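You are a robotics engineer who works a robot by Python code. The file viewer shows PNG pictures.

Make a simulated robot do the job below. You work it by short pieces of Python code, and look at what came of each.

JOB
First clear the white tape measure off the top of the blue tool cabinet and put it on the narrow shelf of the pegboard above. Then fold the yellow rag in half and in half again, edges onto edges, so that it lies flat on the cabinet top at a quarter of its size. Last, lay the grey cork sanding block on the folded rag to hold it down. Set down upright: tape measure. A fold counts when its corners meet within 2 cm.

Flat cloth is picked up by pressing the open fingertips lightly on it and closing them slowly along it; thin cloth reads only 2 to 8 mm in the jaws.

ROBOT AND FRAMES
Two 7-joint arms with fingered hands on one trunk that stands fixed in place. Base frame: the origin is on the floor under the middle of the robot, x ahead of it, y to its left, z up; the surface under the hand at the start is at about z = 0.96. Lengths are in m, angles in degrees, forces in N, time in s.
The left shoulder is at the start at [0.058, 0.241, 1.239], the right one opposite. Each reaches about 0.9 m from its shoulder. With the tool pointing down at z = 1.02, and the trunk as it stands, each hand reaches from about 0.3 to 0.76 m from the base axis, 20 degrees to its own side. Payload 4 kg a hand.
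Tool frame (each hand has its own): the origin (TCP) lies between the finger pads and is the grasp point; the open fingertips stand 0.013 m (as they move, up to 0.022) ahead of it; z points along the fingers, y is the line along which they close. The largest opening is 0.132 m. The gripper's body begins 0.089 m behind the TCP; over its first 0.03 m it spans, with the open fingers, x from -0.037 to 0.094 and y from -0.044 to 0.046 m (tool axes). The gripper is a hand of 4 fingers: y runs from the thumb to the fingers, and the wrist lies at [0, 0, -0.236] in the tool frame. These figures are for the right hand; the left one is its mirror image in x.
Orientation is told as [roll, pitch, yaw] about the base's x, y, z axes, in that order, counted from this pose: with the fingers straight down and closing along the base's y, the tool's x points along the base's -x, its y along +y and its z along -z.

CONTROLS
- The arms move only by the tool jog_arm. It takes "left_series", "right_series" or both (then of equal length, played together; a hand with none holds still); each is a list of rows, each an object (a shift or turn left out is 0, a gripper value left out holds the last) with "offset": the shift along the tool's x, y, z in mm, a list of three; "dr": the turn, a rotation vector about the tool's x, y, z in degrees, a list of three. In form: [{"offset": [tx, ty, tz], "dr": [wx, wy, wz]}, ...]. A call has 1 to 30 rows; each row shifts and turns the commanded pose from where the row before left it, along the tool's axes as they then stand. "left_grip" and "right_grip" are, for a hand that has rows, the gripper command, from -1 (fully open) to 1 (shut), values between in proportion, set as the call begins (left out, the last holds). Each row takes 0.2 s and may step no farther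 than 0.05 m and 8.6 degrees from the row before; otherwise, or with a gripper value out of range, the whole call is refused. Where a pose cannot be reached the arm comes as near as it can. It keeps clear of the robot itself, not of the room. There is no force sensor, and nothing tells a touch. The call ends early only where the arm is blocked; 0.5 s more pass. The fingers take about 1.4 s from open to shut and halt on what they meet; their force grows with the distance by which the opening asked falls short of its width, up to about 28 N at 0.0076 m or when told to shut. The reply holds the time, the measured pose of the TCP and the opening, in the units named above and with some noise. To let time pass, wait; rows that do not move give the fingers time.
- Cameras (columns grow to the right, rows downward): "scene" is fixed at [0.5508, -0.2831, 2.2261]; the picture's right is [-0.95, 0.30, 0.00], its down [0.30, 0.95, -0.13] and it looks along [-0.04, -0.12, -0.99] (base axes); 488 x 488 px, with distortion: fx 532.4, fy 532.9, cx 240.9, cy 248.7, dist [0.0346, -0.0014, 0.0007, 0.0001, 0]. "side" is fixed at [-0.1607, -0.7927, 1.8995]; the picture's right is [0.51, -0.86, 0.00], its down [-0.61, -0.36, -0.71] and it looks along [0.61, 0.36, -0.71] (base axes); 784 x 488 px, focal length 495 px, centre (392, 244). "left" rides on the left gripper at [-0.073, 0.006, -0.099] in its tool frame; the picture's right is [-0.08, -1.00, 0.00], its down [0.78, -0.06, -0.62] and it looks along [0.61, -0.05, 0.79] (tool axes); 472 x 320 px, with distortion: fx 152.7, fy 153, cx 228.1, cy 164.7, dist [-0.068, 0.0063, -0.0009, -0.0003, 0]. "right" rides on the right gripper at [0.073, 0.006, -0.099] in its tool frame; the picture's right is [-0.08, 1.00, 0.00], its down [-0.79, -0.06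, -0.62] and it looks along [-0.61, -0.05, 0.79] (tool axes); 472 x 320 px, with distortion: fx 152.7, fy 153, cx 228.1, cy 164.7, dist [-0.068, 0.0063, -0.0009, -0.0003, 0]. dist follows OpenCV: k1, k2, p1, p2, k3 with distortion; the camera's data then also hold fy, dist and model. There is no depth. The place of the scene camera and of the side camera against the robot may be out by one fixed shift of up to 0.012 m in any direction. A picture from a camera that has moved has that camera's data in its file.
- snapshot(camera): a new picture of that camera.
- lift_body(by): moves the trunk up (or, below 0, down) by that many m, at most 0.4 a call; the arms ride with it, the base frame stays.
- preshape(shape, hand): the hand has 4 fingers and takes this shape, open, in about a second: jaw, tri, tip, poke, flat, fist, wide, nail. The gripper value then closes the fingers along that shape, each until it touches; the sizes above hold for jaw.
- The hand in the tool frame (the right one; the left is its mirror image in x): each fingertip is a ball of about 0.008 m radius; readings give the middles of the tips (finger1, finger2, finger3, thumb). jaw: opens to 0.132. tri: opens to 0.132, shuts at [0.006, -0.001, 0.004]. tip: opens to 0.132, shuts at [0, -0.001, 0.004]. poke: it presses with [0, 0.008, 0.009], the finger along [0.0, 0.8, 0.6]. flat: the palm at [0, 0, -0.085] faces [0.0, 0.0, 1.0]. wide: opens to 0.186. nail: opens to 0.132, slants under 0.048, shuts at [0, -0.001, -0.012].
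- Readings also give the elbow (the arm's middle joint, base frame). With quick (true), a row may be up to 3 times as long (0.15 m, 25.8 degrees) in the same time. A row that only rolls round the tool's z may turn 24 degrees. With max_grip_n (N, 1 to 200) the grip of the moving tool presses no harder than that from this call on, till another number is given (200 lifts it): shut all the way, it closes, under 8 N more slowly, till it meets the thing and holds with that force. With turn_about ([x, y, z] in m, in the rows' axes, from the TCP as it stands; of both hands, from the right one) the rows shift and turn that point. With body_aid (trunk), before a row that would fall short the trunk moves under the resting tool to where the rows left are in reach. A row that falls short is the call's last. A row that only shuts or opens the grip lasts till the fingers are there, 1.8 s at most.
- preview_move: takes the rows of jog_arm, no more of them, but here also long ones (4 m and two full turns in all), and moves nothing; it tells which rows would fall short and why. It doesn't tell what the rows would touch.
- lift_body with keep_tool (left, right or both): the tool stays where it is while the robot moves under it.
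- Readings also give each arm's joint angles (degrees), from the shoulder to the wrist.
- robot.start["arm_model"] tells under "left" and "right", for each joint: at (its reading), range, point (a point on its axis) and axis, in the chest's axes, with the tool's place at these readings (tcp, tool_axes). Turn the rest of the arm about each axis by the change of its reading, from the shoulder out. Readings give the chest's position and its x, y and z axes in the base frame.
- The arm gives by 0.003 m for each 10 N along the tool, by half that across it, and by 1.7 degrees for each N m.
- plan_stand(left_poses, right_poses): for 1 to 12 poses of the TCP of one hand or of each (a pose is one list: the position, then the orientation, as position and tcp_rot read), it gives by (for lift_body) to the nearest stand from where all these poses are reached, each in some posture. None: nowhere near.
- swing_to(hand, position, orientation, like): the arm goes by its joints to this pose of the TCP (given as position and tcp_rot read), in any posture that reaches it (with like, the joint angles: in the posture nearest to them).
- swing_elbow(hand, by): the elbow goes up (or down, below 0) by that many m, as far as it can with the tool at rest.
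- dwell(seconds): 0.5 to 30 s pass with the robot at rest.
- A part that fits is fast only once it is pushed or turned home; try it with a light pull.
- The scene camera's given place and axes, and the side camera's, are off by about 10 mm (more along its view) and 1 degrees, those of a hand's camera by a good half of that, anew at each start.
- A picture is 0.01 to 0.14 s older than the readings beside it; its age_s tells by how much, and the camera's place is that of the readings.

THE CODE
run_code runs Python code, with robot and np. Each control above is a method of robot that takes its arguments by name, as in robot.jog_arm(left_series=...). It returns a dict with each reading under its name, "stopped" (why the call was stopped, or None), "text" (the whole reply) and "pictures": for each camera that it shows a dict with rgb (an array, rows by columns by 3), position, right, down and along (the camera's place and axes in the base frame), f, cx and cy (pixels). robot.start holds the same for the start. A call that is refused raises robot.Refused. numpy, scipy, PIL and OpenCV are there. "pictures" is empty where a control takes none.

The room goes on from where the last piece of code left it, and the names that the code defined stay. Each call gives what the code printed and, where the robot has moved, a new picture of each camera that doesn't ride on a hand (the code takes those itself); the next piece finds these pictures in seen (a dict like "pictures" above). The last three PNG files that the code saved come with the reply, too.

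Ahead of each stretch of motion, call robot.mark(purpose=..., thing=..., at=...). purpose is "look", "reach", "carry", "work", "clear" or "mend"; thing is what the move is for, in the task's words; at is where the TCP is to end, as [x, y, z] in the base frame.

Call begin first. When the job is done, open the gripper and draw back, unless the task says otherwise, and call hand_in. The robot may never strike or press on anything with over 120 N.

Request:
begin()

```text
The code runs in /workdir/runs/start0.
t: 0.0
left_position: [0.3894, -0.0002, 1.4431]
left_tcp_rot: [0.0, 0.0, 0.0]
left_opening: 0.1316
left_shape: jaw
left_fingertips: [[-0.0235, 0.0736, 0.005], [-0.0003, 0.0738, 0.0059], [0.0225, 0.074, 0.0051], [-0.0002, -0.0757, 0.0046]]
left_joint angles: [166.5, -4.1, 45.1, 60.1, -8.2, -106.1, 132.4]
left_elbow: [0.1676, 0.1938, 1.5627]
right_position: [0.3208, -0.4234, 1.495]
right_tcp_rot: [-0.1, -0.1, -0.1]
right_opening: 0.1319
right_shape: jaw
right_fingertips: [[0.0225, 0.0745, 0.0046], [0.0002, 0.0739, 0.0046], [-0.023, 0.0741, 0.0049], [-0.0003, -0.0751, 0.0043]]
right_joint angles: [169.6, -9.4, -60.1, 66.2, 16.8, -114.8, -142.0]
right_elbow: [0.1432, -0.21, 1.5679]
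trunk travel left (down, up): [-0.251, 0.1]
chest position: [0.0375, -0.0003, 1.2399]
chest axes: [[0.9996, 0.0, -0.0299], [0.0, 1.0, 0.0], [0.0299, 0.0, 0.9996]]
at 0 s; pictures: scene, side
```

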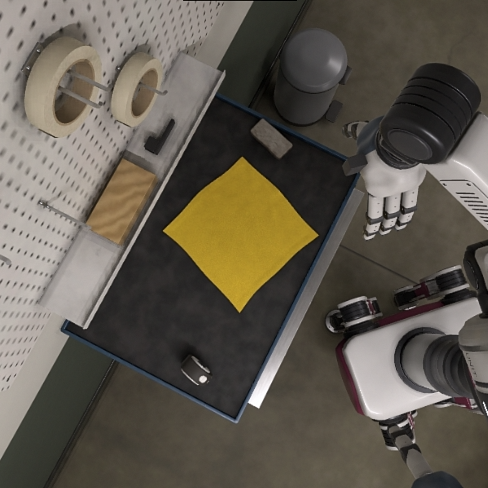

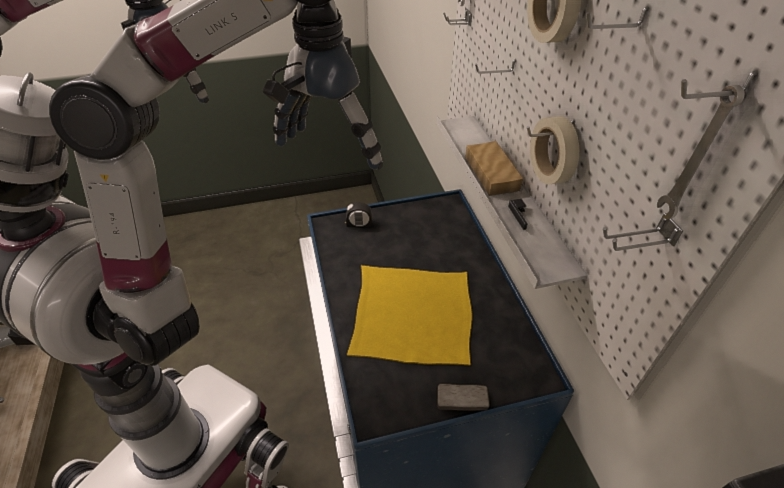

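```python
import json
from PIL import Image
import cv2
s=robot.start
for k,v in s.items():
    if k not in('pictures','text'): print(k,v)
for k,v in s['pictures'].items():
    print(k,{a:b for a,b in v.items() if a!='rgb'})
def save(p,name,scale=3,crop=None):
    im=Image.fromarray(np.asarray(p['rgb']).astype(np.uint8))
    if crop: im=im.crop(crop)
    im=im.resize((int(im.width*scale),int(im.height*scale)),Image.LANCZOS)
    im.save(name)
save(s['pictures']['scene'],'scene0.png',3)
L=robot.snapshot(camera='left');R=robot.snapshot(camera='right')
print(L.keys())
L0=L['pictures']['left'];R0=R['pictures']['right']
for v in(L0,R0): print({a:b for a,b in v.items() if a!='rgb'})
save(L0,'l0.png',3);save(R0,'r0.png',3)
print([m for m in dir(robot) if not m.startswith('_')])
```

```text
stopped None
t 0.0
left_position [0.3894, -0.0002, 1.4431]
left_tcp_rot [0.0, 0.0, 0.0]
left_opening 0.1316
left_shape jaw
left_fingertips [[-0.0235, 0.0736, 0.005], [-0.0003, 0.0738, 0.0059], [0.0225, 0.074, 0.0051], [-0.0002, -0.0757, 0.0046]]
left_joint angles [166.5, -4.1, 45.1, 60.1, -8.2, -106.1, 132.4]
left_elbow [0.1676, 0.1938, 1.5627]
right_position [0.3208, -0.4234, 1.495]
right_tcp_rot [-0.1, -0.1, -0.1]
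right_opening 0.1319
right_shape jaw
right_fingertips [[0.0225, 0.0745, 0.0046], [0.0002, 0.0739, 0.0046], [-0.023, 0.0741, 0.0049], [-0.0003, -0.0751, 0.0043]]
right_joint angles [169.6, -9.4, -60.1, 66.2, 16.8, -114.8, -142.0]
right_elbow [0.1432, -0.21, 1.5679]
trunk travel left (down, up) [-0.251, 0.1]
chest position [0.0375, -0.0003, 1.2399]
chest axes [[0.9996, 0.0, -0.0299], [0.0, 1.0, 0.0], [0.0299, 0.0, 0.9996]]
arm_model {'left': {'at': [166.54, -4.05, 45.06, 60.11, -8.21, -106.11, 132.36], 'range': [[-66.0, 170.0], [-23.0, 147.0], [-147.0, 147.0], [2.0, 144.0], [-164.0, 164.0], [-115.0, 115.0], [-172.0, 172.0]], 'point': [[0.02, 0.1702, 0.0], [0.02, 0.2412, 0.0], [0.0439, 0.2339, 0.0999], [0.1202, 0.1954, 0.3265], [0.1872, 0.1386, 0.3856], [0.3383, -0.0008, 0.4499], [0.3399, -0.0008, 0.3949]], 'axis': [[0.0, -1.0, 0.0], [-0.9725, 0.0, 0.2328], [-0.2322, 0.0707, -0.9701], [0.7, 0.7046, -0.1162], [-0.7012, 0.6473, -0.2988], [-0.6735, -0.7389, -0.0202], [-0.03, 0.0, 0.9995]], 'slides': [False, False, False, False, False, False, False], 'tcp': [0.3454, -0.0008, 0.2137], 'tool_axes': [[-0.9995, 0.0, -0.03], [0.0, 1.0, 0.0], [0.03, 0.0, -0.9995]]}, 'right': {'at': [169.6, -9.42, -60.07, 66.17, 16.8, -114.78, -141.97], 'range': [[-66.0, 170.0], [-23.0, 147.0], [-147.0, 147.0], [2.0, 144.0], [-164.0, 164.0], [-115.0, 115.0], [-172.0, 172.0]], 'point': [[0.02, -0.1702, 0.0], [0.02, -0.2412, 0.0], [0.0383, -0.2244, 0.0999], [0.0969, -0.2111, 0.3345], [0.1507, -0.2686, 0.4052], [0.2679, -0.4228, 0.4994], [0.2696, -0.4229, 0.4444]], 'axis': [[0.0, -1.0, 0.0], [0.9836, 0.0, -0.1806], [0.1781, 0.1636, 0.9703], [0.8376, 0.4923, -0.2368], [0.5444, -0.716, 0.4371], [-0.7887, -0.6143, -0.0241], [0.0313, -0.001, -0.9995]], 'slides': [False, False, False, False, False, False, False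], 'tcp': [0.2753, -0.4231, 0.2631], 'tool_axes': [[-0.9995, 0.0022, -0.0313], [0.0022, 1.0, -0.001], [0.0313, -0.001, -0.9995]]}}
scene {'position': array([ 0.5508, -0.2831,  2.2261]), 'right': array([-0.9547,  0.2975,  0.    ]), 'down': array([ 0.2951,  0.9471, -0.1265]), 'along': array([-0.0376, -0.1208, -0.992 ]), 'f': 532.4, 'cx': 240.9, 'cy': 248.7, 'fy': 532.9, 'dist': array([ 0.0346, -0.0014,  0.0007,  0.0001,  0.    ]), 'model': 'radial', 'age_s': 0.093}
right {'position': array([ 0.2459, -0.4153,  1.5923]), 'right': array([ 7.970e-02,  9.968e-01, -4.000e-04]), 'down': array([ 0.7836, -0.0624,  0.6182]), 'along': array([ 0.6162, -0.0496, -0.786 ]), 'f': 152.7, 'cx': 228.1, 'cy': 164.7, 'fy': 153.0, 'dist': array([-0.068 ,  0.0063, -0.0009, -0.0003,  0.    ]), 'model': 'radial', 'age_s': 0.042}
left {'position': array([0.4629, 0.0038, 1.54  ]), 'right': array([ 7.810e-02, -9.969e-01,  8.000e-04]), 'down': array([-0.7848, -0.061 ,  0.6167]), 'along': array([-0.6147, -0.0488, -0.7872]), 'f': 152.7, 'cx': 228.1, 'cy': 164.7, 'fy': 153.0, 'dist': array([-0.068 ,  0.0063, -0.0009, -0.0003,  0.    ]), 'model': 'radial', 'age_s': 0.035}
side {'position': array([-0.1607, -0.7927,  1.8995]), 'right': array([ 0.5079, -0.8614,  0.    ]), 'down': array([-0.6097, -0.3595, -0.7064]), 'along': array([ 0.6085,  0.3588, -0.7078]), 'f': 495.1, 'cx': 392.0, 'cy': 244.0, 'age_s': 0.053}
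dict_keys(['stopped', 'text', 'taken', 'pictures'])
{'position': array([0.4629, 0.0038, 1.54  ]), 'right': array([ 7.810e-02, -9.969e-01,  8.000e-04]), 'down': array([-0.7848, -0.061 ,  0.6167]), 'along': array([-0.6147, -0.0488, -0.7872]), 'f': 152.7, 'cx': 228.1, 'cy': 164.7, 'fy': 153.0, 'dist': array([-0.068 ,  0.0063, -0.0009, -0.0003,  0.    ]), 'model': 'radial', 'age_s': 0.035}
{'position': array([ 0.2459, -0.4153,  1.5923]), 'right': array([ 7.970e-02,  9.968e-01, -4.000e-04]), 'down': array([ 0.7836, -0.0624,  0.6182]), 'along': array([ 0.6162, -0.0496, -0.786 ]), 'f': 152.7, 'cx': 228.1, 'cy': 164.7, 'fy': 153.0, 'dist': array([-0.068 ,  0.0063, -0.0009, -0.0003,  0.    ]), 'model': 'radial', 'age_s': 0.042}
['Refused', 'start']
at 0 s; pictures: scene0.png, l0.png, r0.png
```

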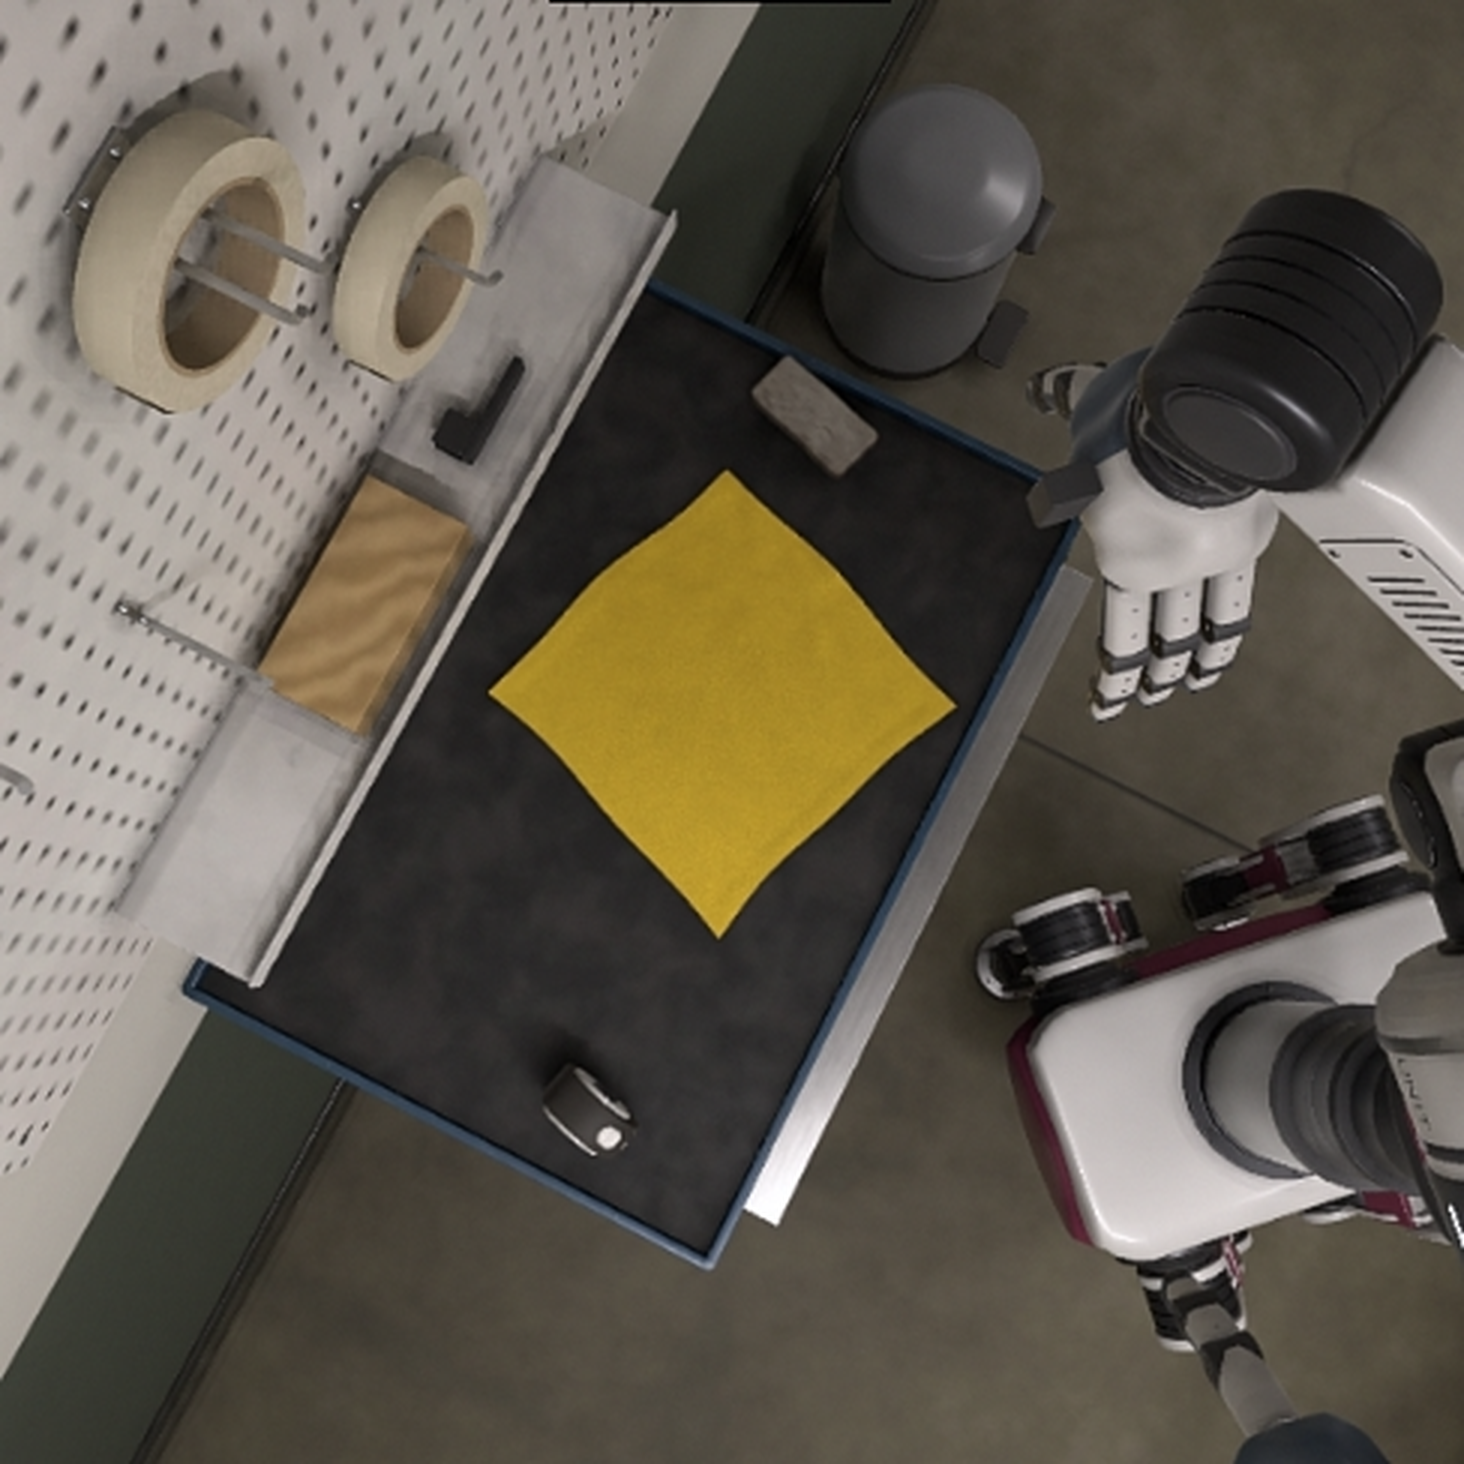

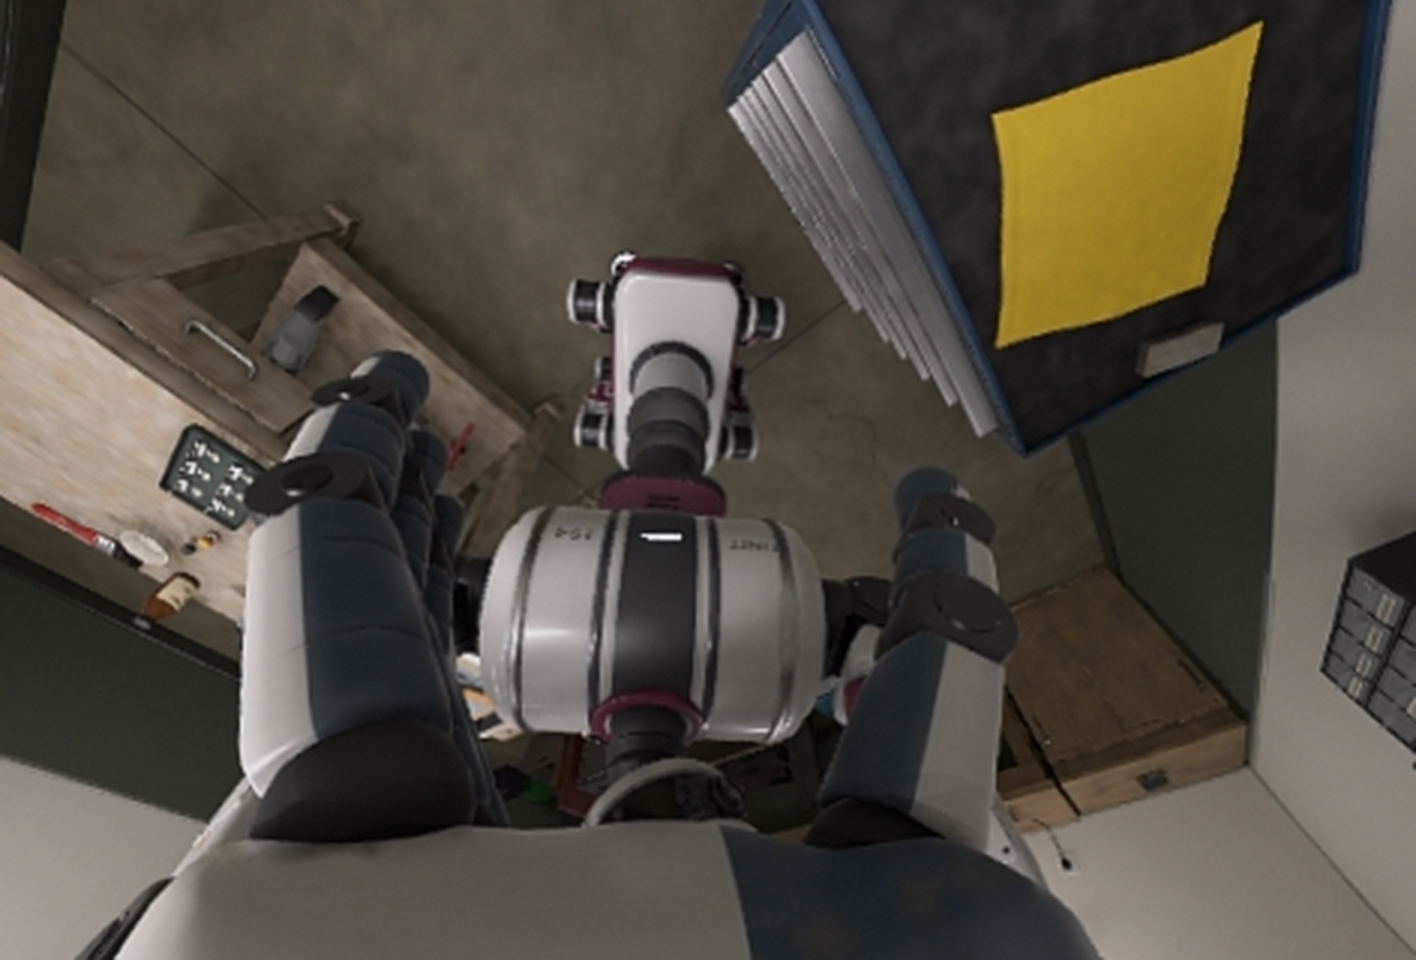

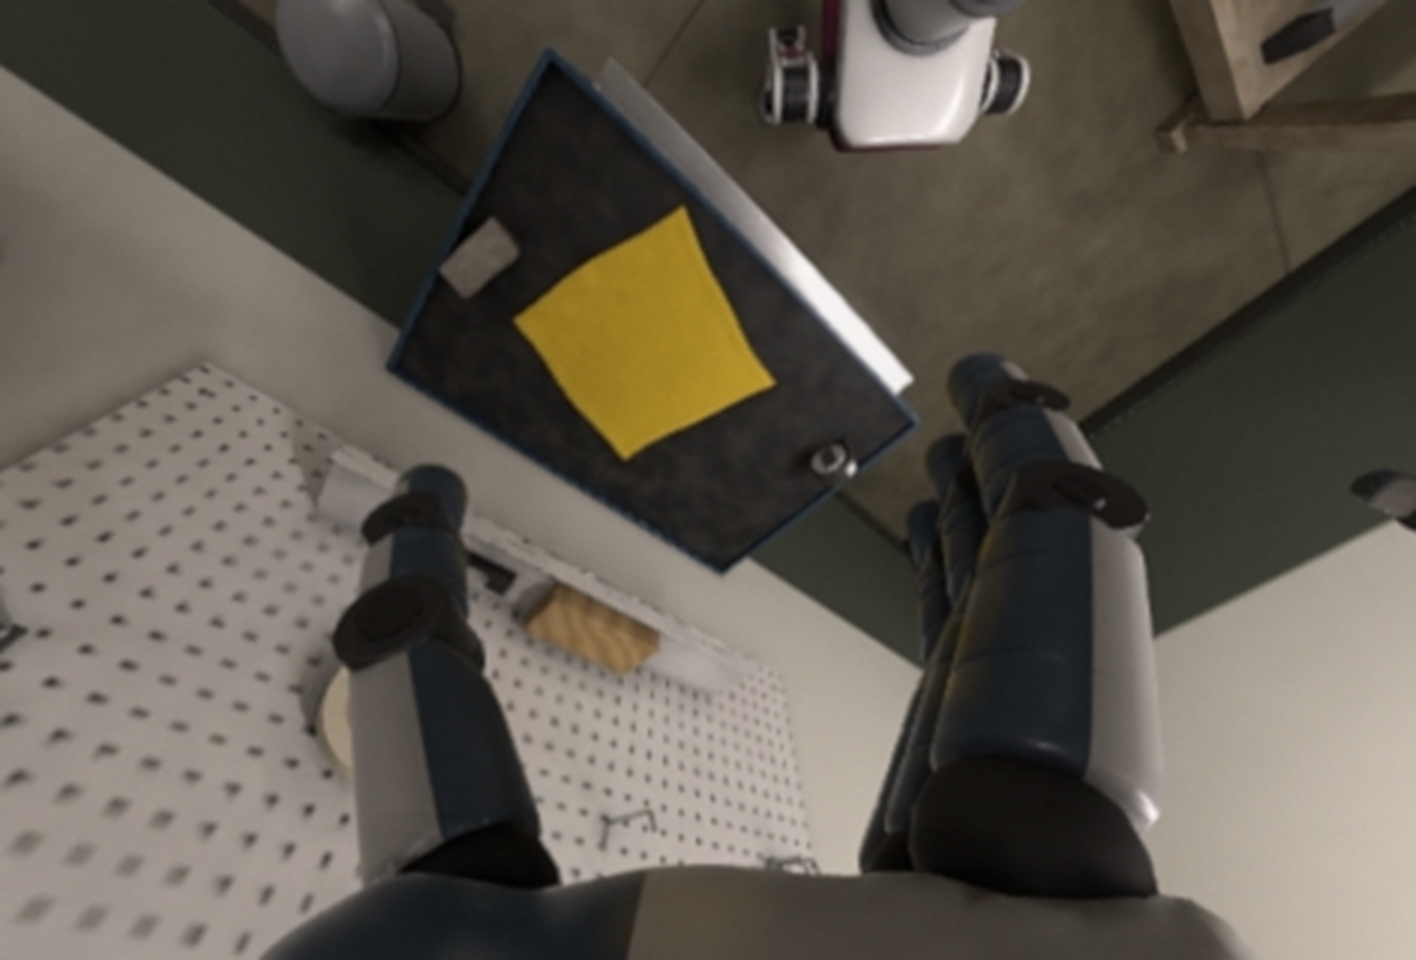

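```python
from scipy.spatial.transform import Rotation as Rot
from scipy.optimize import least_squares
def K(p): return np.array([[p['f'],0,p['cx']],[0,p.get('fy',p['f']),p['cy']],[0,0,1.]])
def D(p): return np.array(p.get('dist',np.zeros(5)),float)
def Rc(p):
    M=np.array([p['right'],p['down'],p['along']],float)
    u,_,vt=np.linalg.svd(M); return u@vt
def ray(p,uv):
    n=cv2.undistortPointsIter(np.array([[uv]],float),K(p),D(p),None,None,(cv2.TERM_CRITERIA_COUNT|cv2.TERM_CRITERIA_EPS,100,1e-9))[0,0]
    d=Rc(p).T@np.array([n[0],n[1],1]); return d/np.linalg.norm(d)
def onz(p,uv,z):
    d=ray(p,uv);o=np.array(p['position']);return o+d*(z-o[2])/d[2]
def proj(p,X):
    X=np.atleast_2d(np.array(X,float));c=(X-np.array(p['position']))@Rc(p).T
    return cv2.projectPoints(c,np.zeros(3),np.zeros(3),K(p),D(p))[0][:,0]
def tri(obs):
    A=np.zeros((3,3));b=np.zeros(3)
    for p,uv in obs:
        d=ray(p,uv);M=np.eye(3)-np.outer(d,d);A+=M;b+=M@np.array(p['position'])
    X=np.linalg.solve(A,b)
    return X,[np.round(proj(p,X)[0]-uv,1).tolist() for p,uv in obs]
def avg(cam,n=6):
    ps=[robot.snapshot(camera=cam)['pictures'][cam] for i in range(n)]
    p=dict(ps[-1]);p['rgb']=np.mean([q['rgb'] for q in ps],0)
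    for k in('position','right','down','along'): p[k]=np.mean([q[k] for q in ps],0)
    return p
from PIL import ImageDraw
def zoom(p,box,scale=6,name=None,gamma=1.0,grid=10,pts=None):
    a=np.clip(np.asarray(p['rgb'],float),0,255);a=(255*(a/255)**gamma).astype(np.uint8)
    im=Image.fromarray(a).crop(box);im=im.resize((im.width*scale,im.height*scale),Image.BICUBIC)
    d=ImageDraw.Draw(im)
    if grid:
        for u in range((box[0]//grid+1)*grid,box[2],grid):
            x=(u-box[0]+.5)*scale;d.line([x,0,x,8],fill='cyan');d.text((x+2,8),str(u),fill='cyan')
            for v in range((box[1]//grid+1)*grid,box[3],grid):
                y=(v-box[1]+.5)*scale;d.ellipse([x-1,y-1,x+1,y+1],fill='cyan')
        for v in range((box[1]//grid+1)*grid,box[3],grid):
            y=(v-box[1]+.5)*scale;d.line([0,y,8,y],fill='cyan');d.text((10,y-5),str(v),fill='cyan')
    if pts is not None:
        for u,v in pts:
            x=(u-box[0]+.5)*scale;y=(v-box[1]+.5)*scale;d.ellipse([x-3,y-3,x+3,y+3],outline='red')
    if name: im.save(name)
    return im
def montage(ims,name):
    W=sum(i.width for i in ims);H=max(i.height for i in ims);m=Image.new('RGB',(W,H));x=0
    for i in ims: m.paste(i,(x,0));x+=i.width
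    m.save(name)
S0=avg('scene');D0=avg('side');L0=avg('left');R0=avg('right')
montage([zoom(S0,(170,340,230,400),10,gamma=.6),zoom(D0,(330,185,390,245),10,gamma=.6),zoom(R0,(255,130,305,180),12,gamma=.6)],'a.png')
zoom(D0,(400,0,784,410),3,'b.png',grid=20)
zoom(D0,(280,170,600,460),4,'c.png',gamma=.7,grid=20)
```

```text
at 0 s; pictures: a.png, b.png, c.png
```

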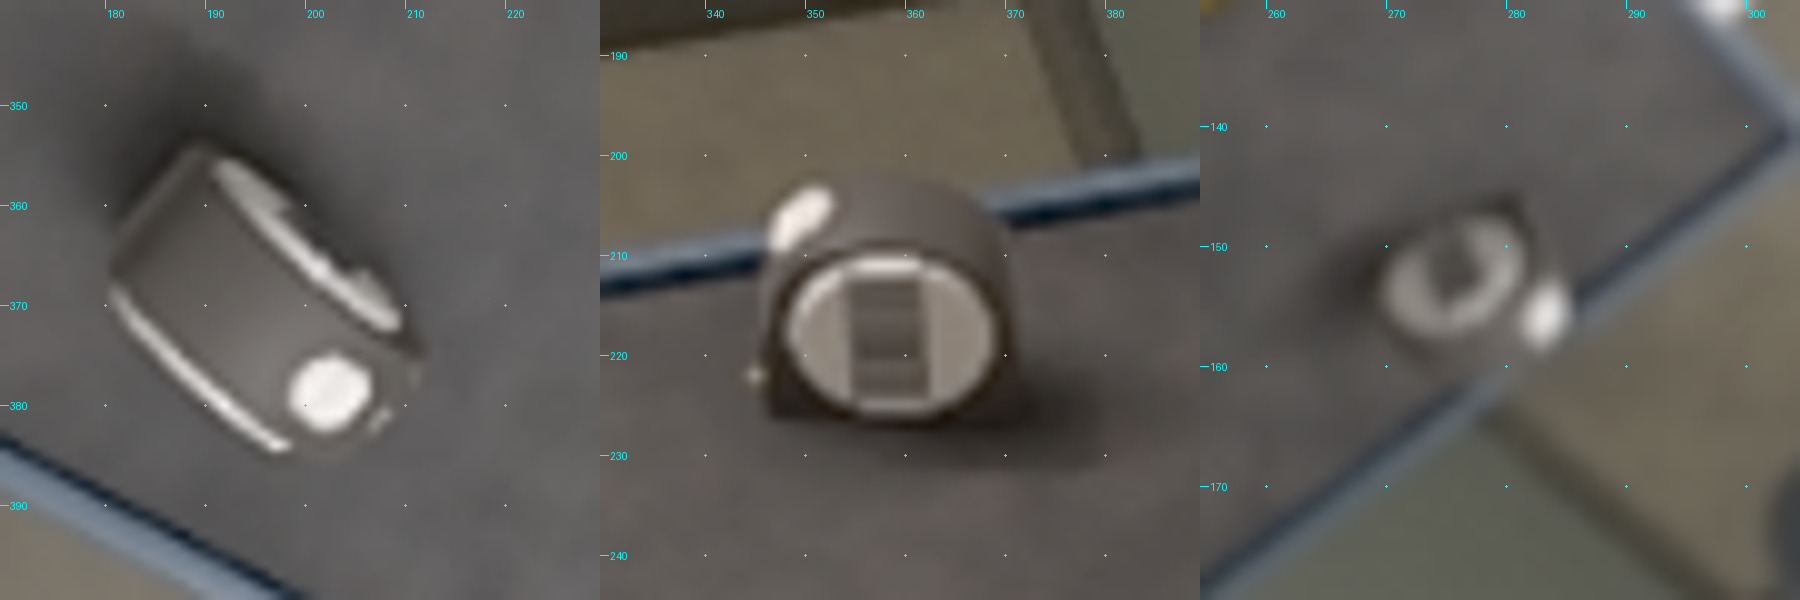

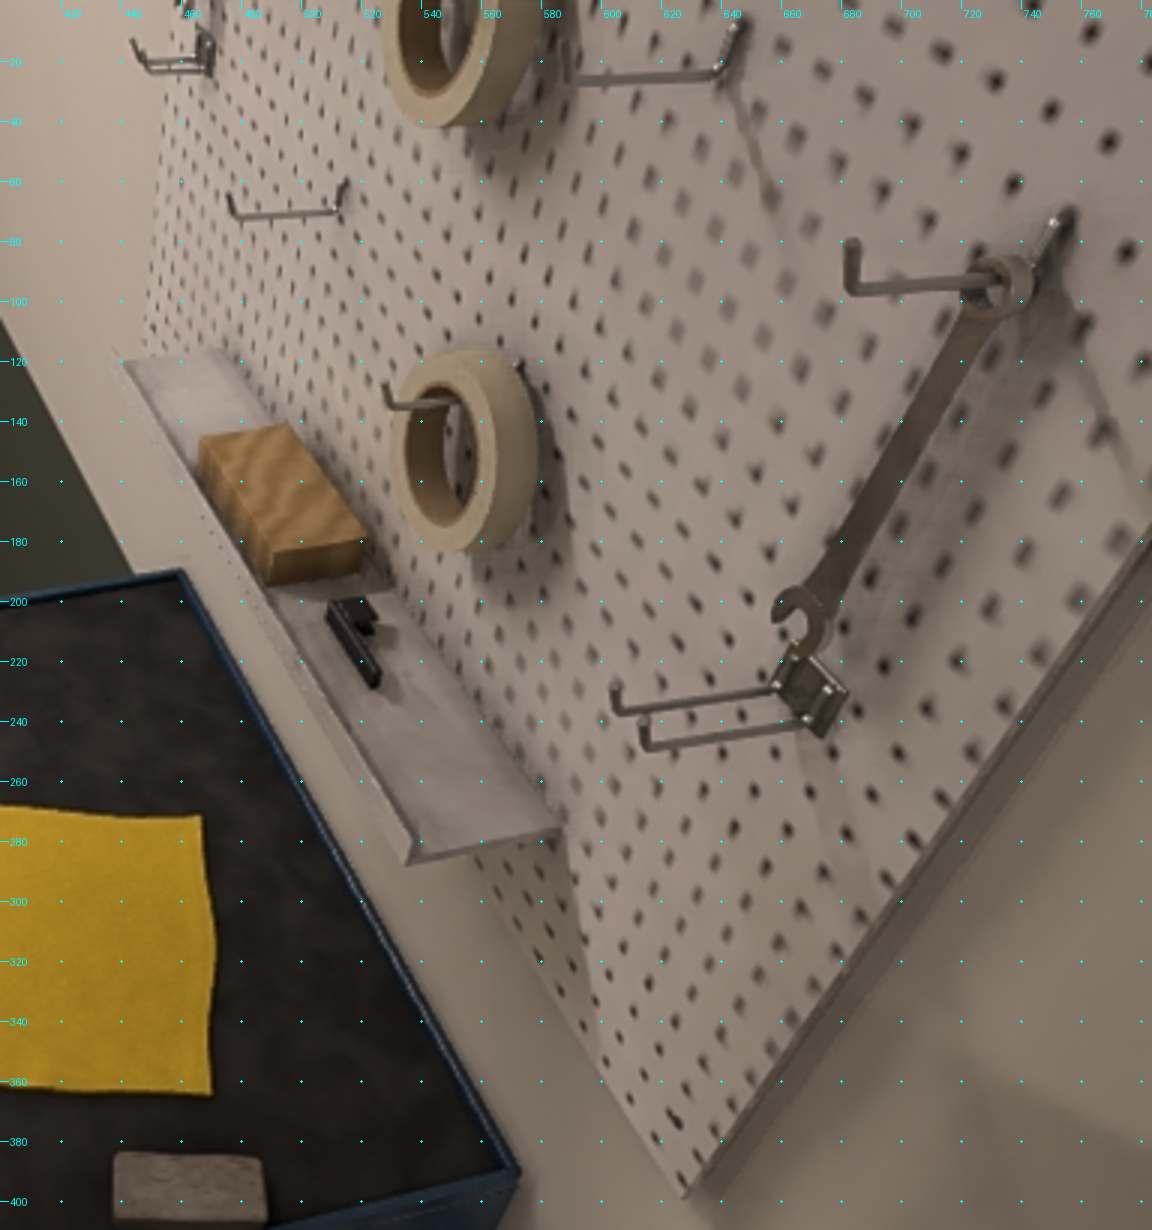

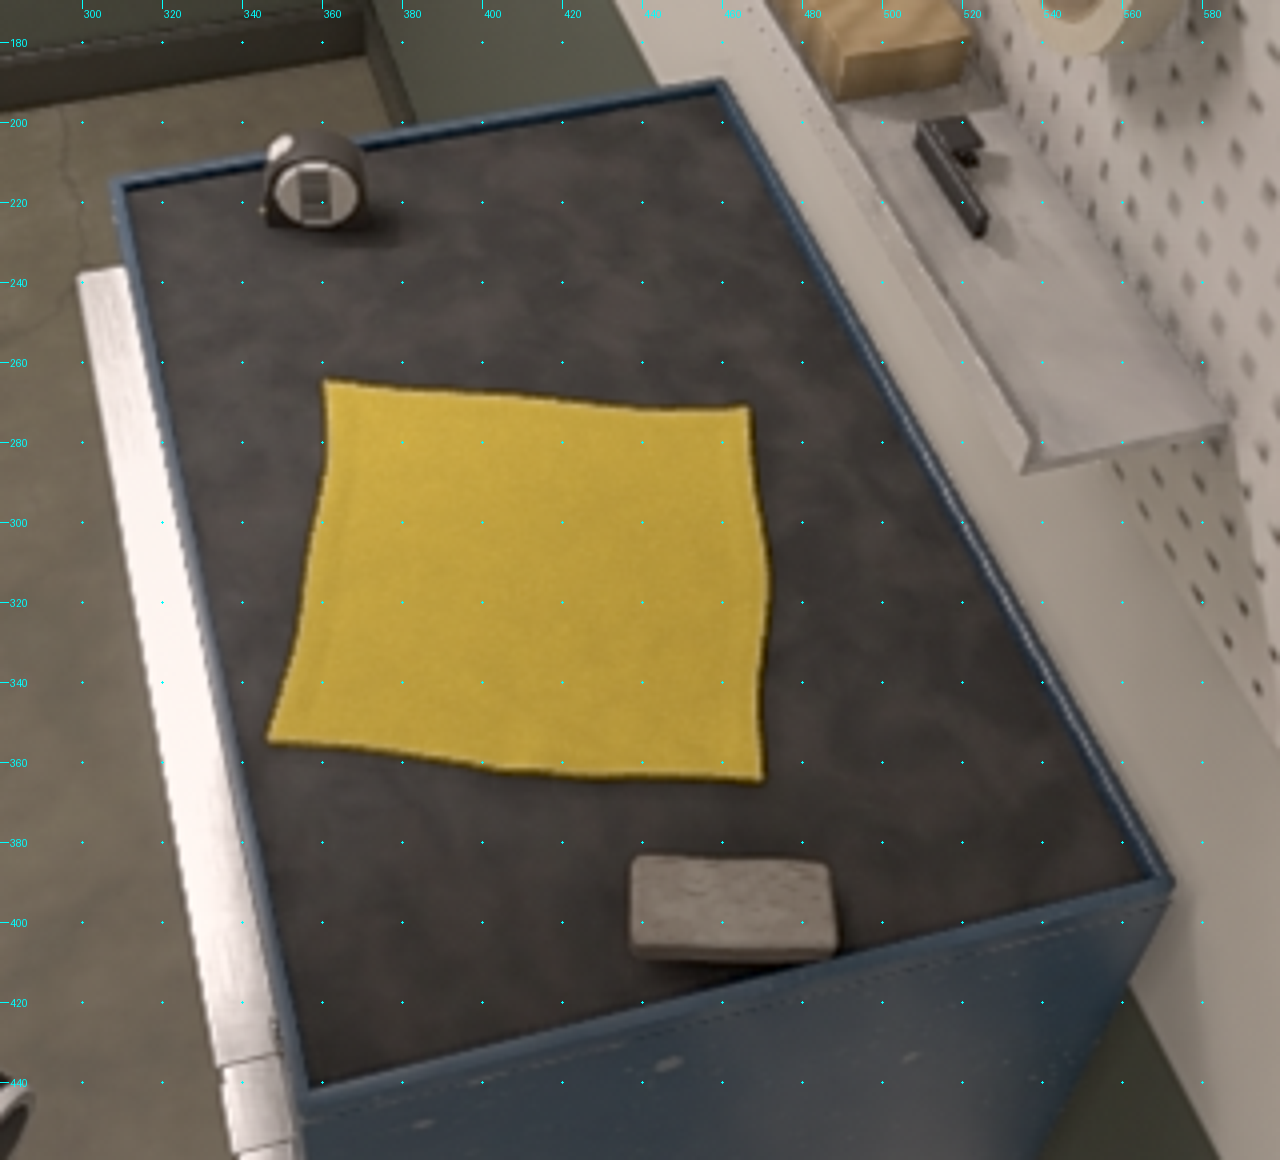

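```python
def ymask(p,up=4):
    a=np.asarray(p['rgb'],np.float32)
    y=(a[...,0]+a[...,1])/2-a[...,2]
    y=cv2.resize(y,None,fx=up,fy=up,interpolation=cv2.INTER_CUBIC)
    th=np.percentile(y[y>70],50)/2+3
    m=(y>th).astype(np.uint8)
    cs,_=cv2.findContours(m,cv2.RETR_EXTERNAL,cv2.CHAIN_APPROX_NONE)
    c=max(cs,key=cv2.contourArea)[:,0].astype(float)
    return (c+.5)/up-.5
def corners(c,n=4):
    for e in np.linspace(.01,.1,40):
        q=cv2.approxPolyDP(c.astype(np.float32)[:,None],e*cv2.arcLength(c.astype(np.float32)[:,None],True),True)[:,0]
        if len(q)<=n: return q
cs={}
for n,p in dict(S=S0,D=D0,L=L0,R=R0).items():
    c=ymask(p);q=corners(c);cs[n]=c
    print(n,q.round(1).tolist());print(np.array([onz(p,u,.96) for u in q]).round(3).tolist())
montage([zoom(S0,(20,40,240,345),4,gamma=.8,grid=20),zoom(S0,(200,80,380,430),4,gamma=.7,grid=20)],'a.png')
zoom(R0,(90,5,320,240),6,'b.png',gamma=.7)
zoom(L0,(230,0,472,170),6,'c.png',gamma=.7)
```

```text
S [[242.39999389648438, 157.10000610351562], [163.10000610351562, 229.60000610351562], [238.60000610351562, 311.3999938964844], [317.3999938964844, 234.89999389648438]]
[[0.432, -0.652, 0.96], [0.668, -0.537, 0.96], [0.552, -0.297, 0.96], [0.317, -0.415, 0.96]]
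D [[360.8999938964844, 265.6000061035156], [347.6000061035156, 354.6000061035156], [469.3999938964844, 363.6000061035156], [465.8999938964844, 271.8999938964844]]
[[0.539, -0.287, 0.96], [0.302, -0.407, 0.96], [0.417, -0.646, 0.96], [0.656, -0.529, 0.96]]
L [[419.3999938964844, 7.400000095367432], [330.6000061035156, 38.099998474121094], [332.3999938964844, 114.9000015258789], [400.8999938964844, 93.4000015258789]]
[[0.638, -0.549, 0.96], [0.526, -0.308, 0.96], [0.292, -0.426, 0.96], [0.406, -0.666, 0.96]]
R [[227.10000610351562, 69.0999984741211], [171.89999389648438, 105.9000015258789], [207.10000610351562, 151.89999389648438], [257.1000061035156, 127.4000015258789]]
[[0.307, -0.424, 0.96], [0.418, -0.661, 0.96], [0.653, -0.552, 0.96], [0.542, -0.31, 0.96]]
at 0 s; pictures: a.png, b.png, c.png
```

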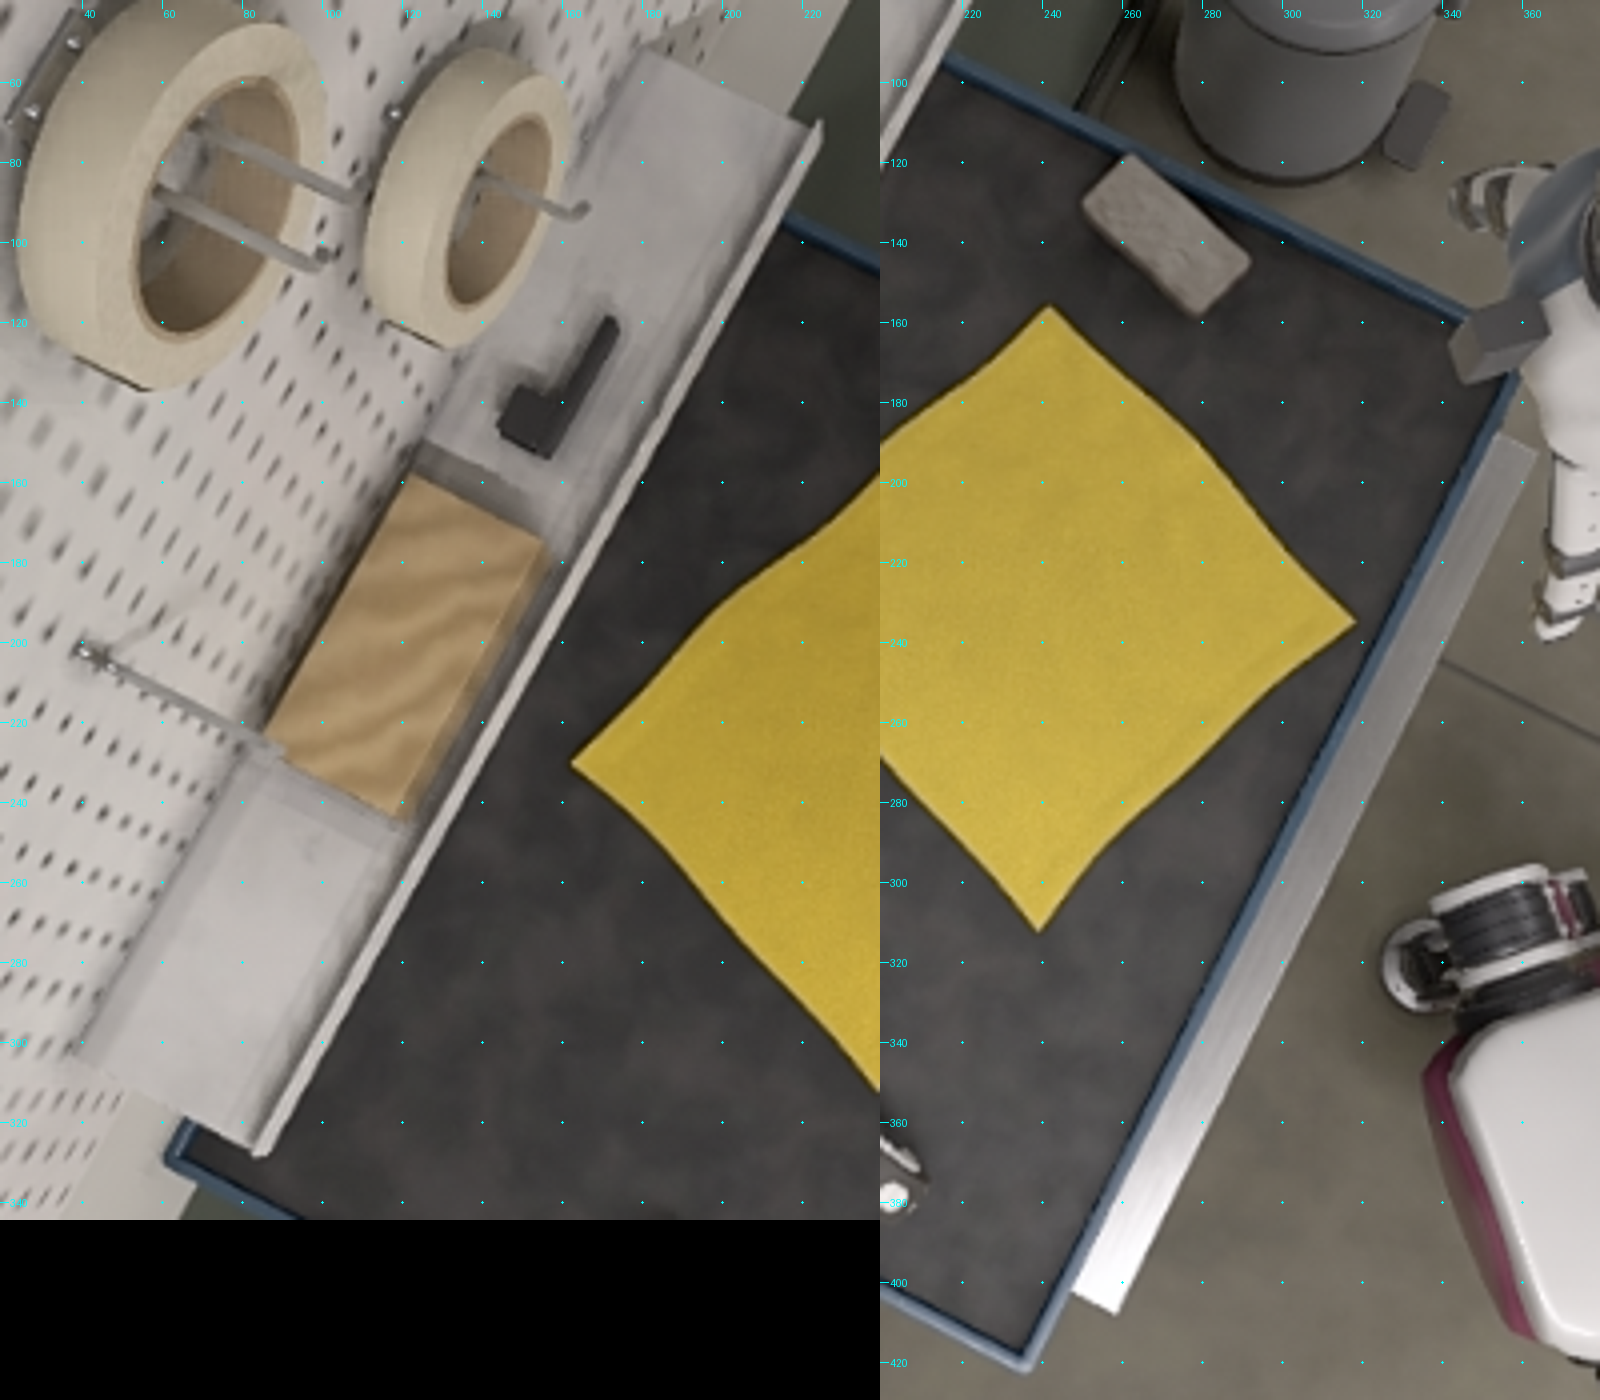

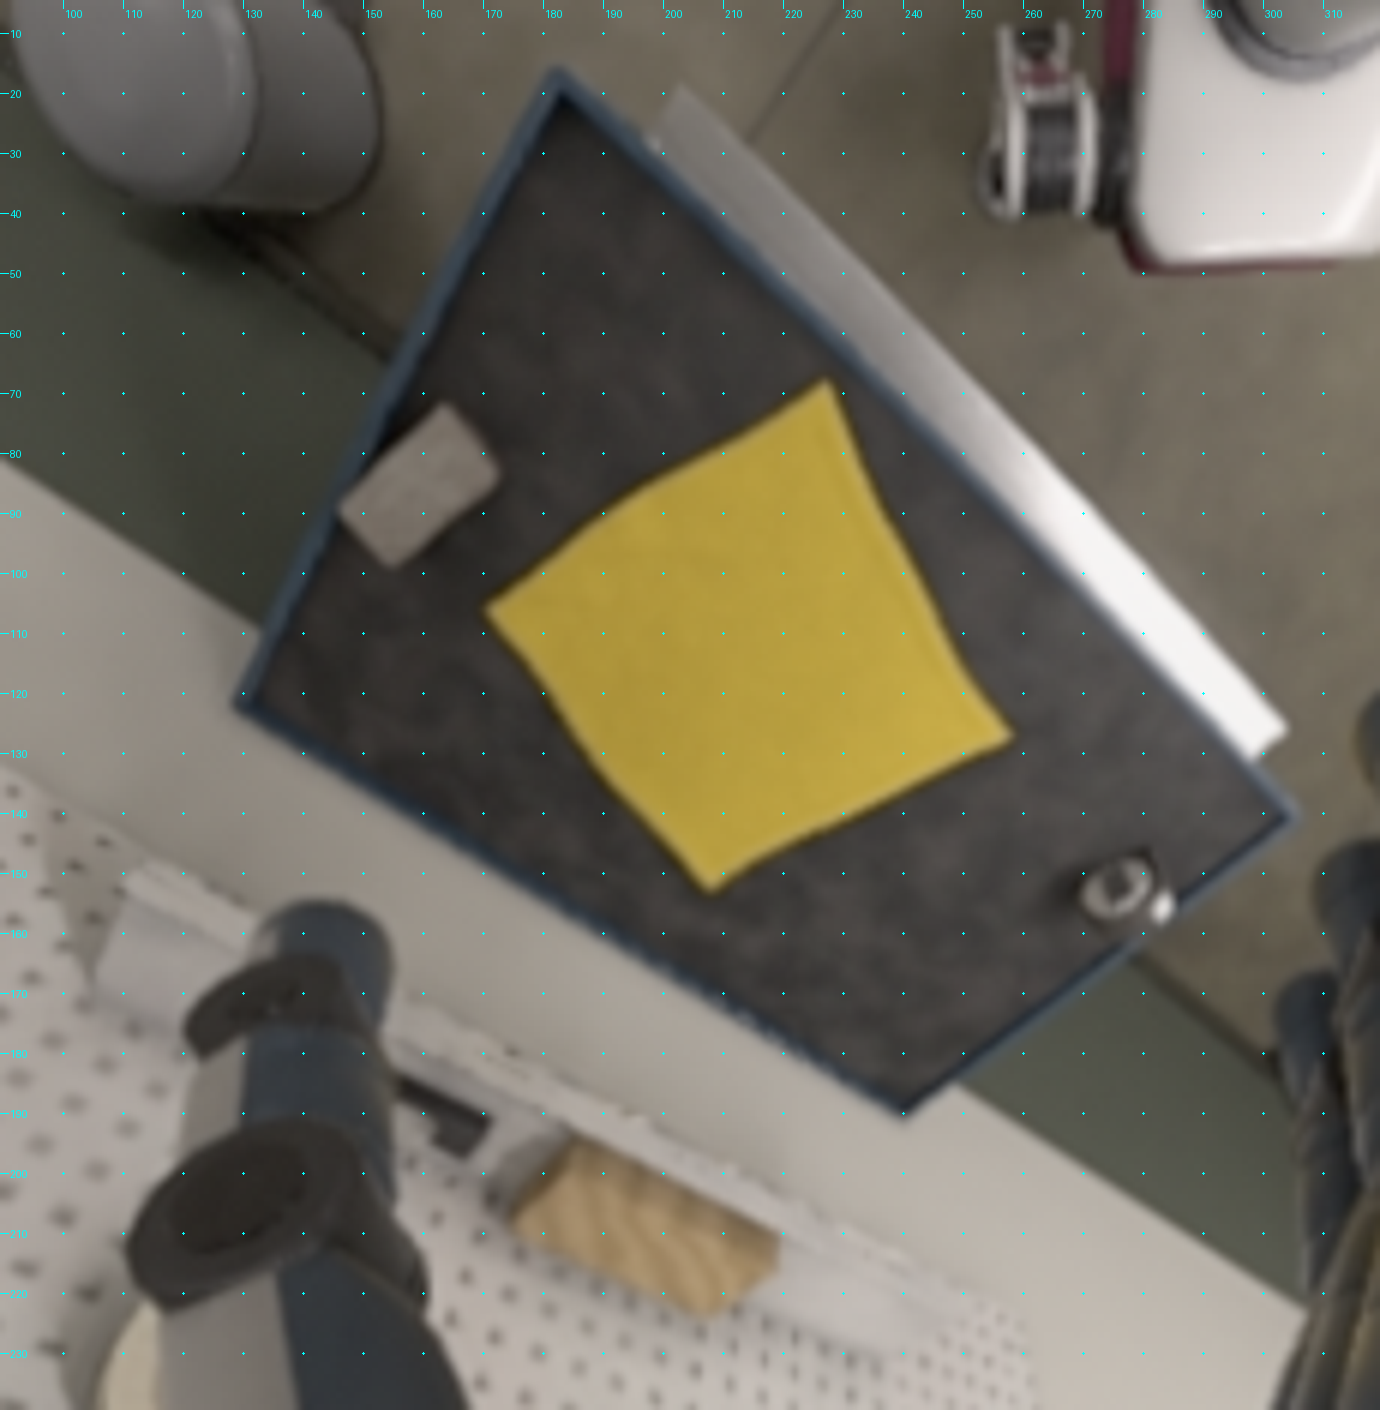

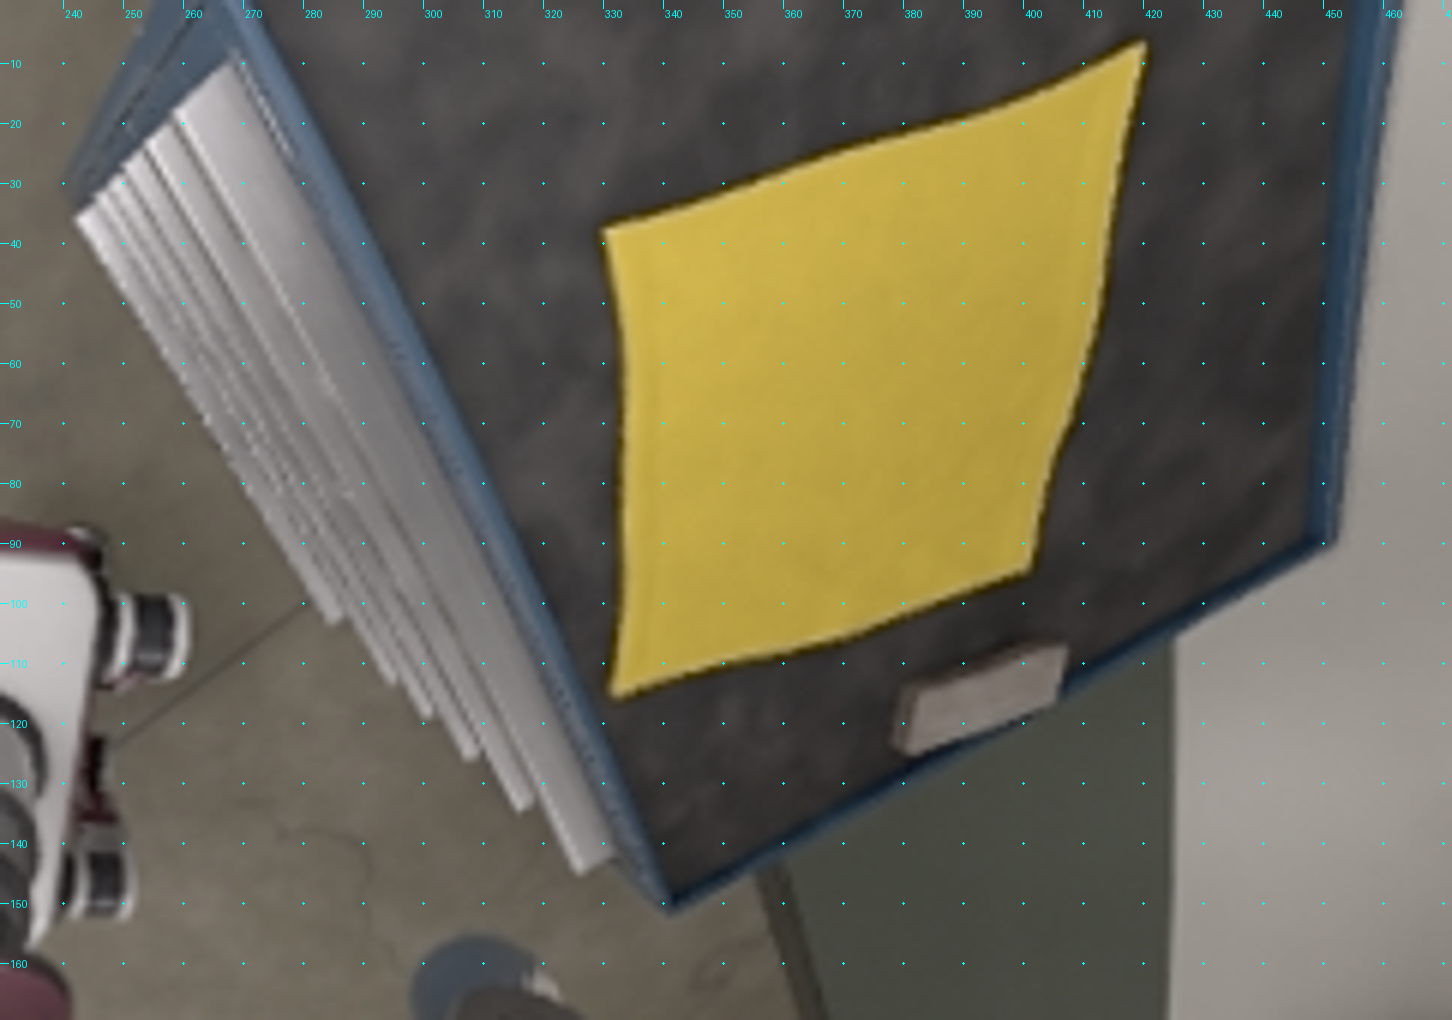

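```python
R0M=np.diag([-1.,1,-1])
def rpy2R(r): return Rot.from_euler('xyz',r,degrees=True).as_matrix()@R0M
def R2rpy(M): return Rot.from_matrix(M@R0M.T).as_euler('xyz',degrees=True)
def pose(st,h): return np.array(st[h+'_position'],float),rpy2R(st[h+'_tcp_rot'])
def tips(st,h):
    p,M=pose(st,h);return p+np.array(st[h+'_fingertips'])@M.T
st=robot.start
tl,tr=tips(st,'left'),tips(st,'right')
print(proj(S0,tr),proj(D0,tl),proj(D0,tr),proj(L0,tl),proj(R0,tr),proj(R0,tl),sep='\n')
montage([zoom(S0,(330,105,430,250),7,gamma=.7,pts=proj(S0,tr)),zoom(D0,(255,70,400,180),7,gamma=.7,pts=proj(D0,tl))],'a.png')
zoom(L0,(90,105,350,200),6,'b.png',gamma=.6,pts=proj(L0,tl))
zoom(R0,(110,105,472,200),5,'c.png',gamma=.6,pts=np.vstack([proj(R0,tr),proj(R0,tl)]))
```

```text
[[399.09800785 217.50020104]
 [383.81994372 221.75060952]
 [368.05739589 226.7684251 ]
 [349.48678285 123.63974014]]
[[163.75490435  75.77177791]
 [154.52559784  80.93824291]
 [144.89599728  85.34493142]
 [209.80233975  99.7528909 ]]
[[290.63246093 141.7687286 ]
 [300.38034    134.66178118]
 [309.7482395  127.5571459 ]
 [385.6888257  164.28646027]]
[[127.39976559 126.34781748]
 [136.4513228  152.22156013]
 [143.00991849 173.65985741]
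 [313.45551356 164.41896683]]
[[323.47425499 129.25448633]
 [314.89589704 154.27646488]
 [308.18442034 174.98490532]
 [139.88040246 166.13565605]]
[[541.28395321 166.99531105]
 [569.24750707 154.30643306]
 [614.06588865 139.33065113]
 [461.80312763 161.79467232]]
at 0 s; pictures: a.png, b.png, c.png
```

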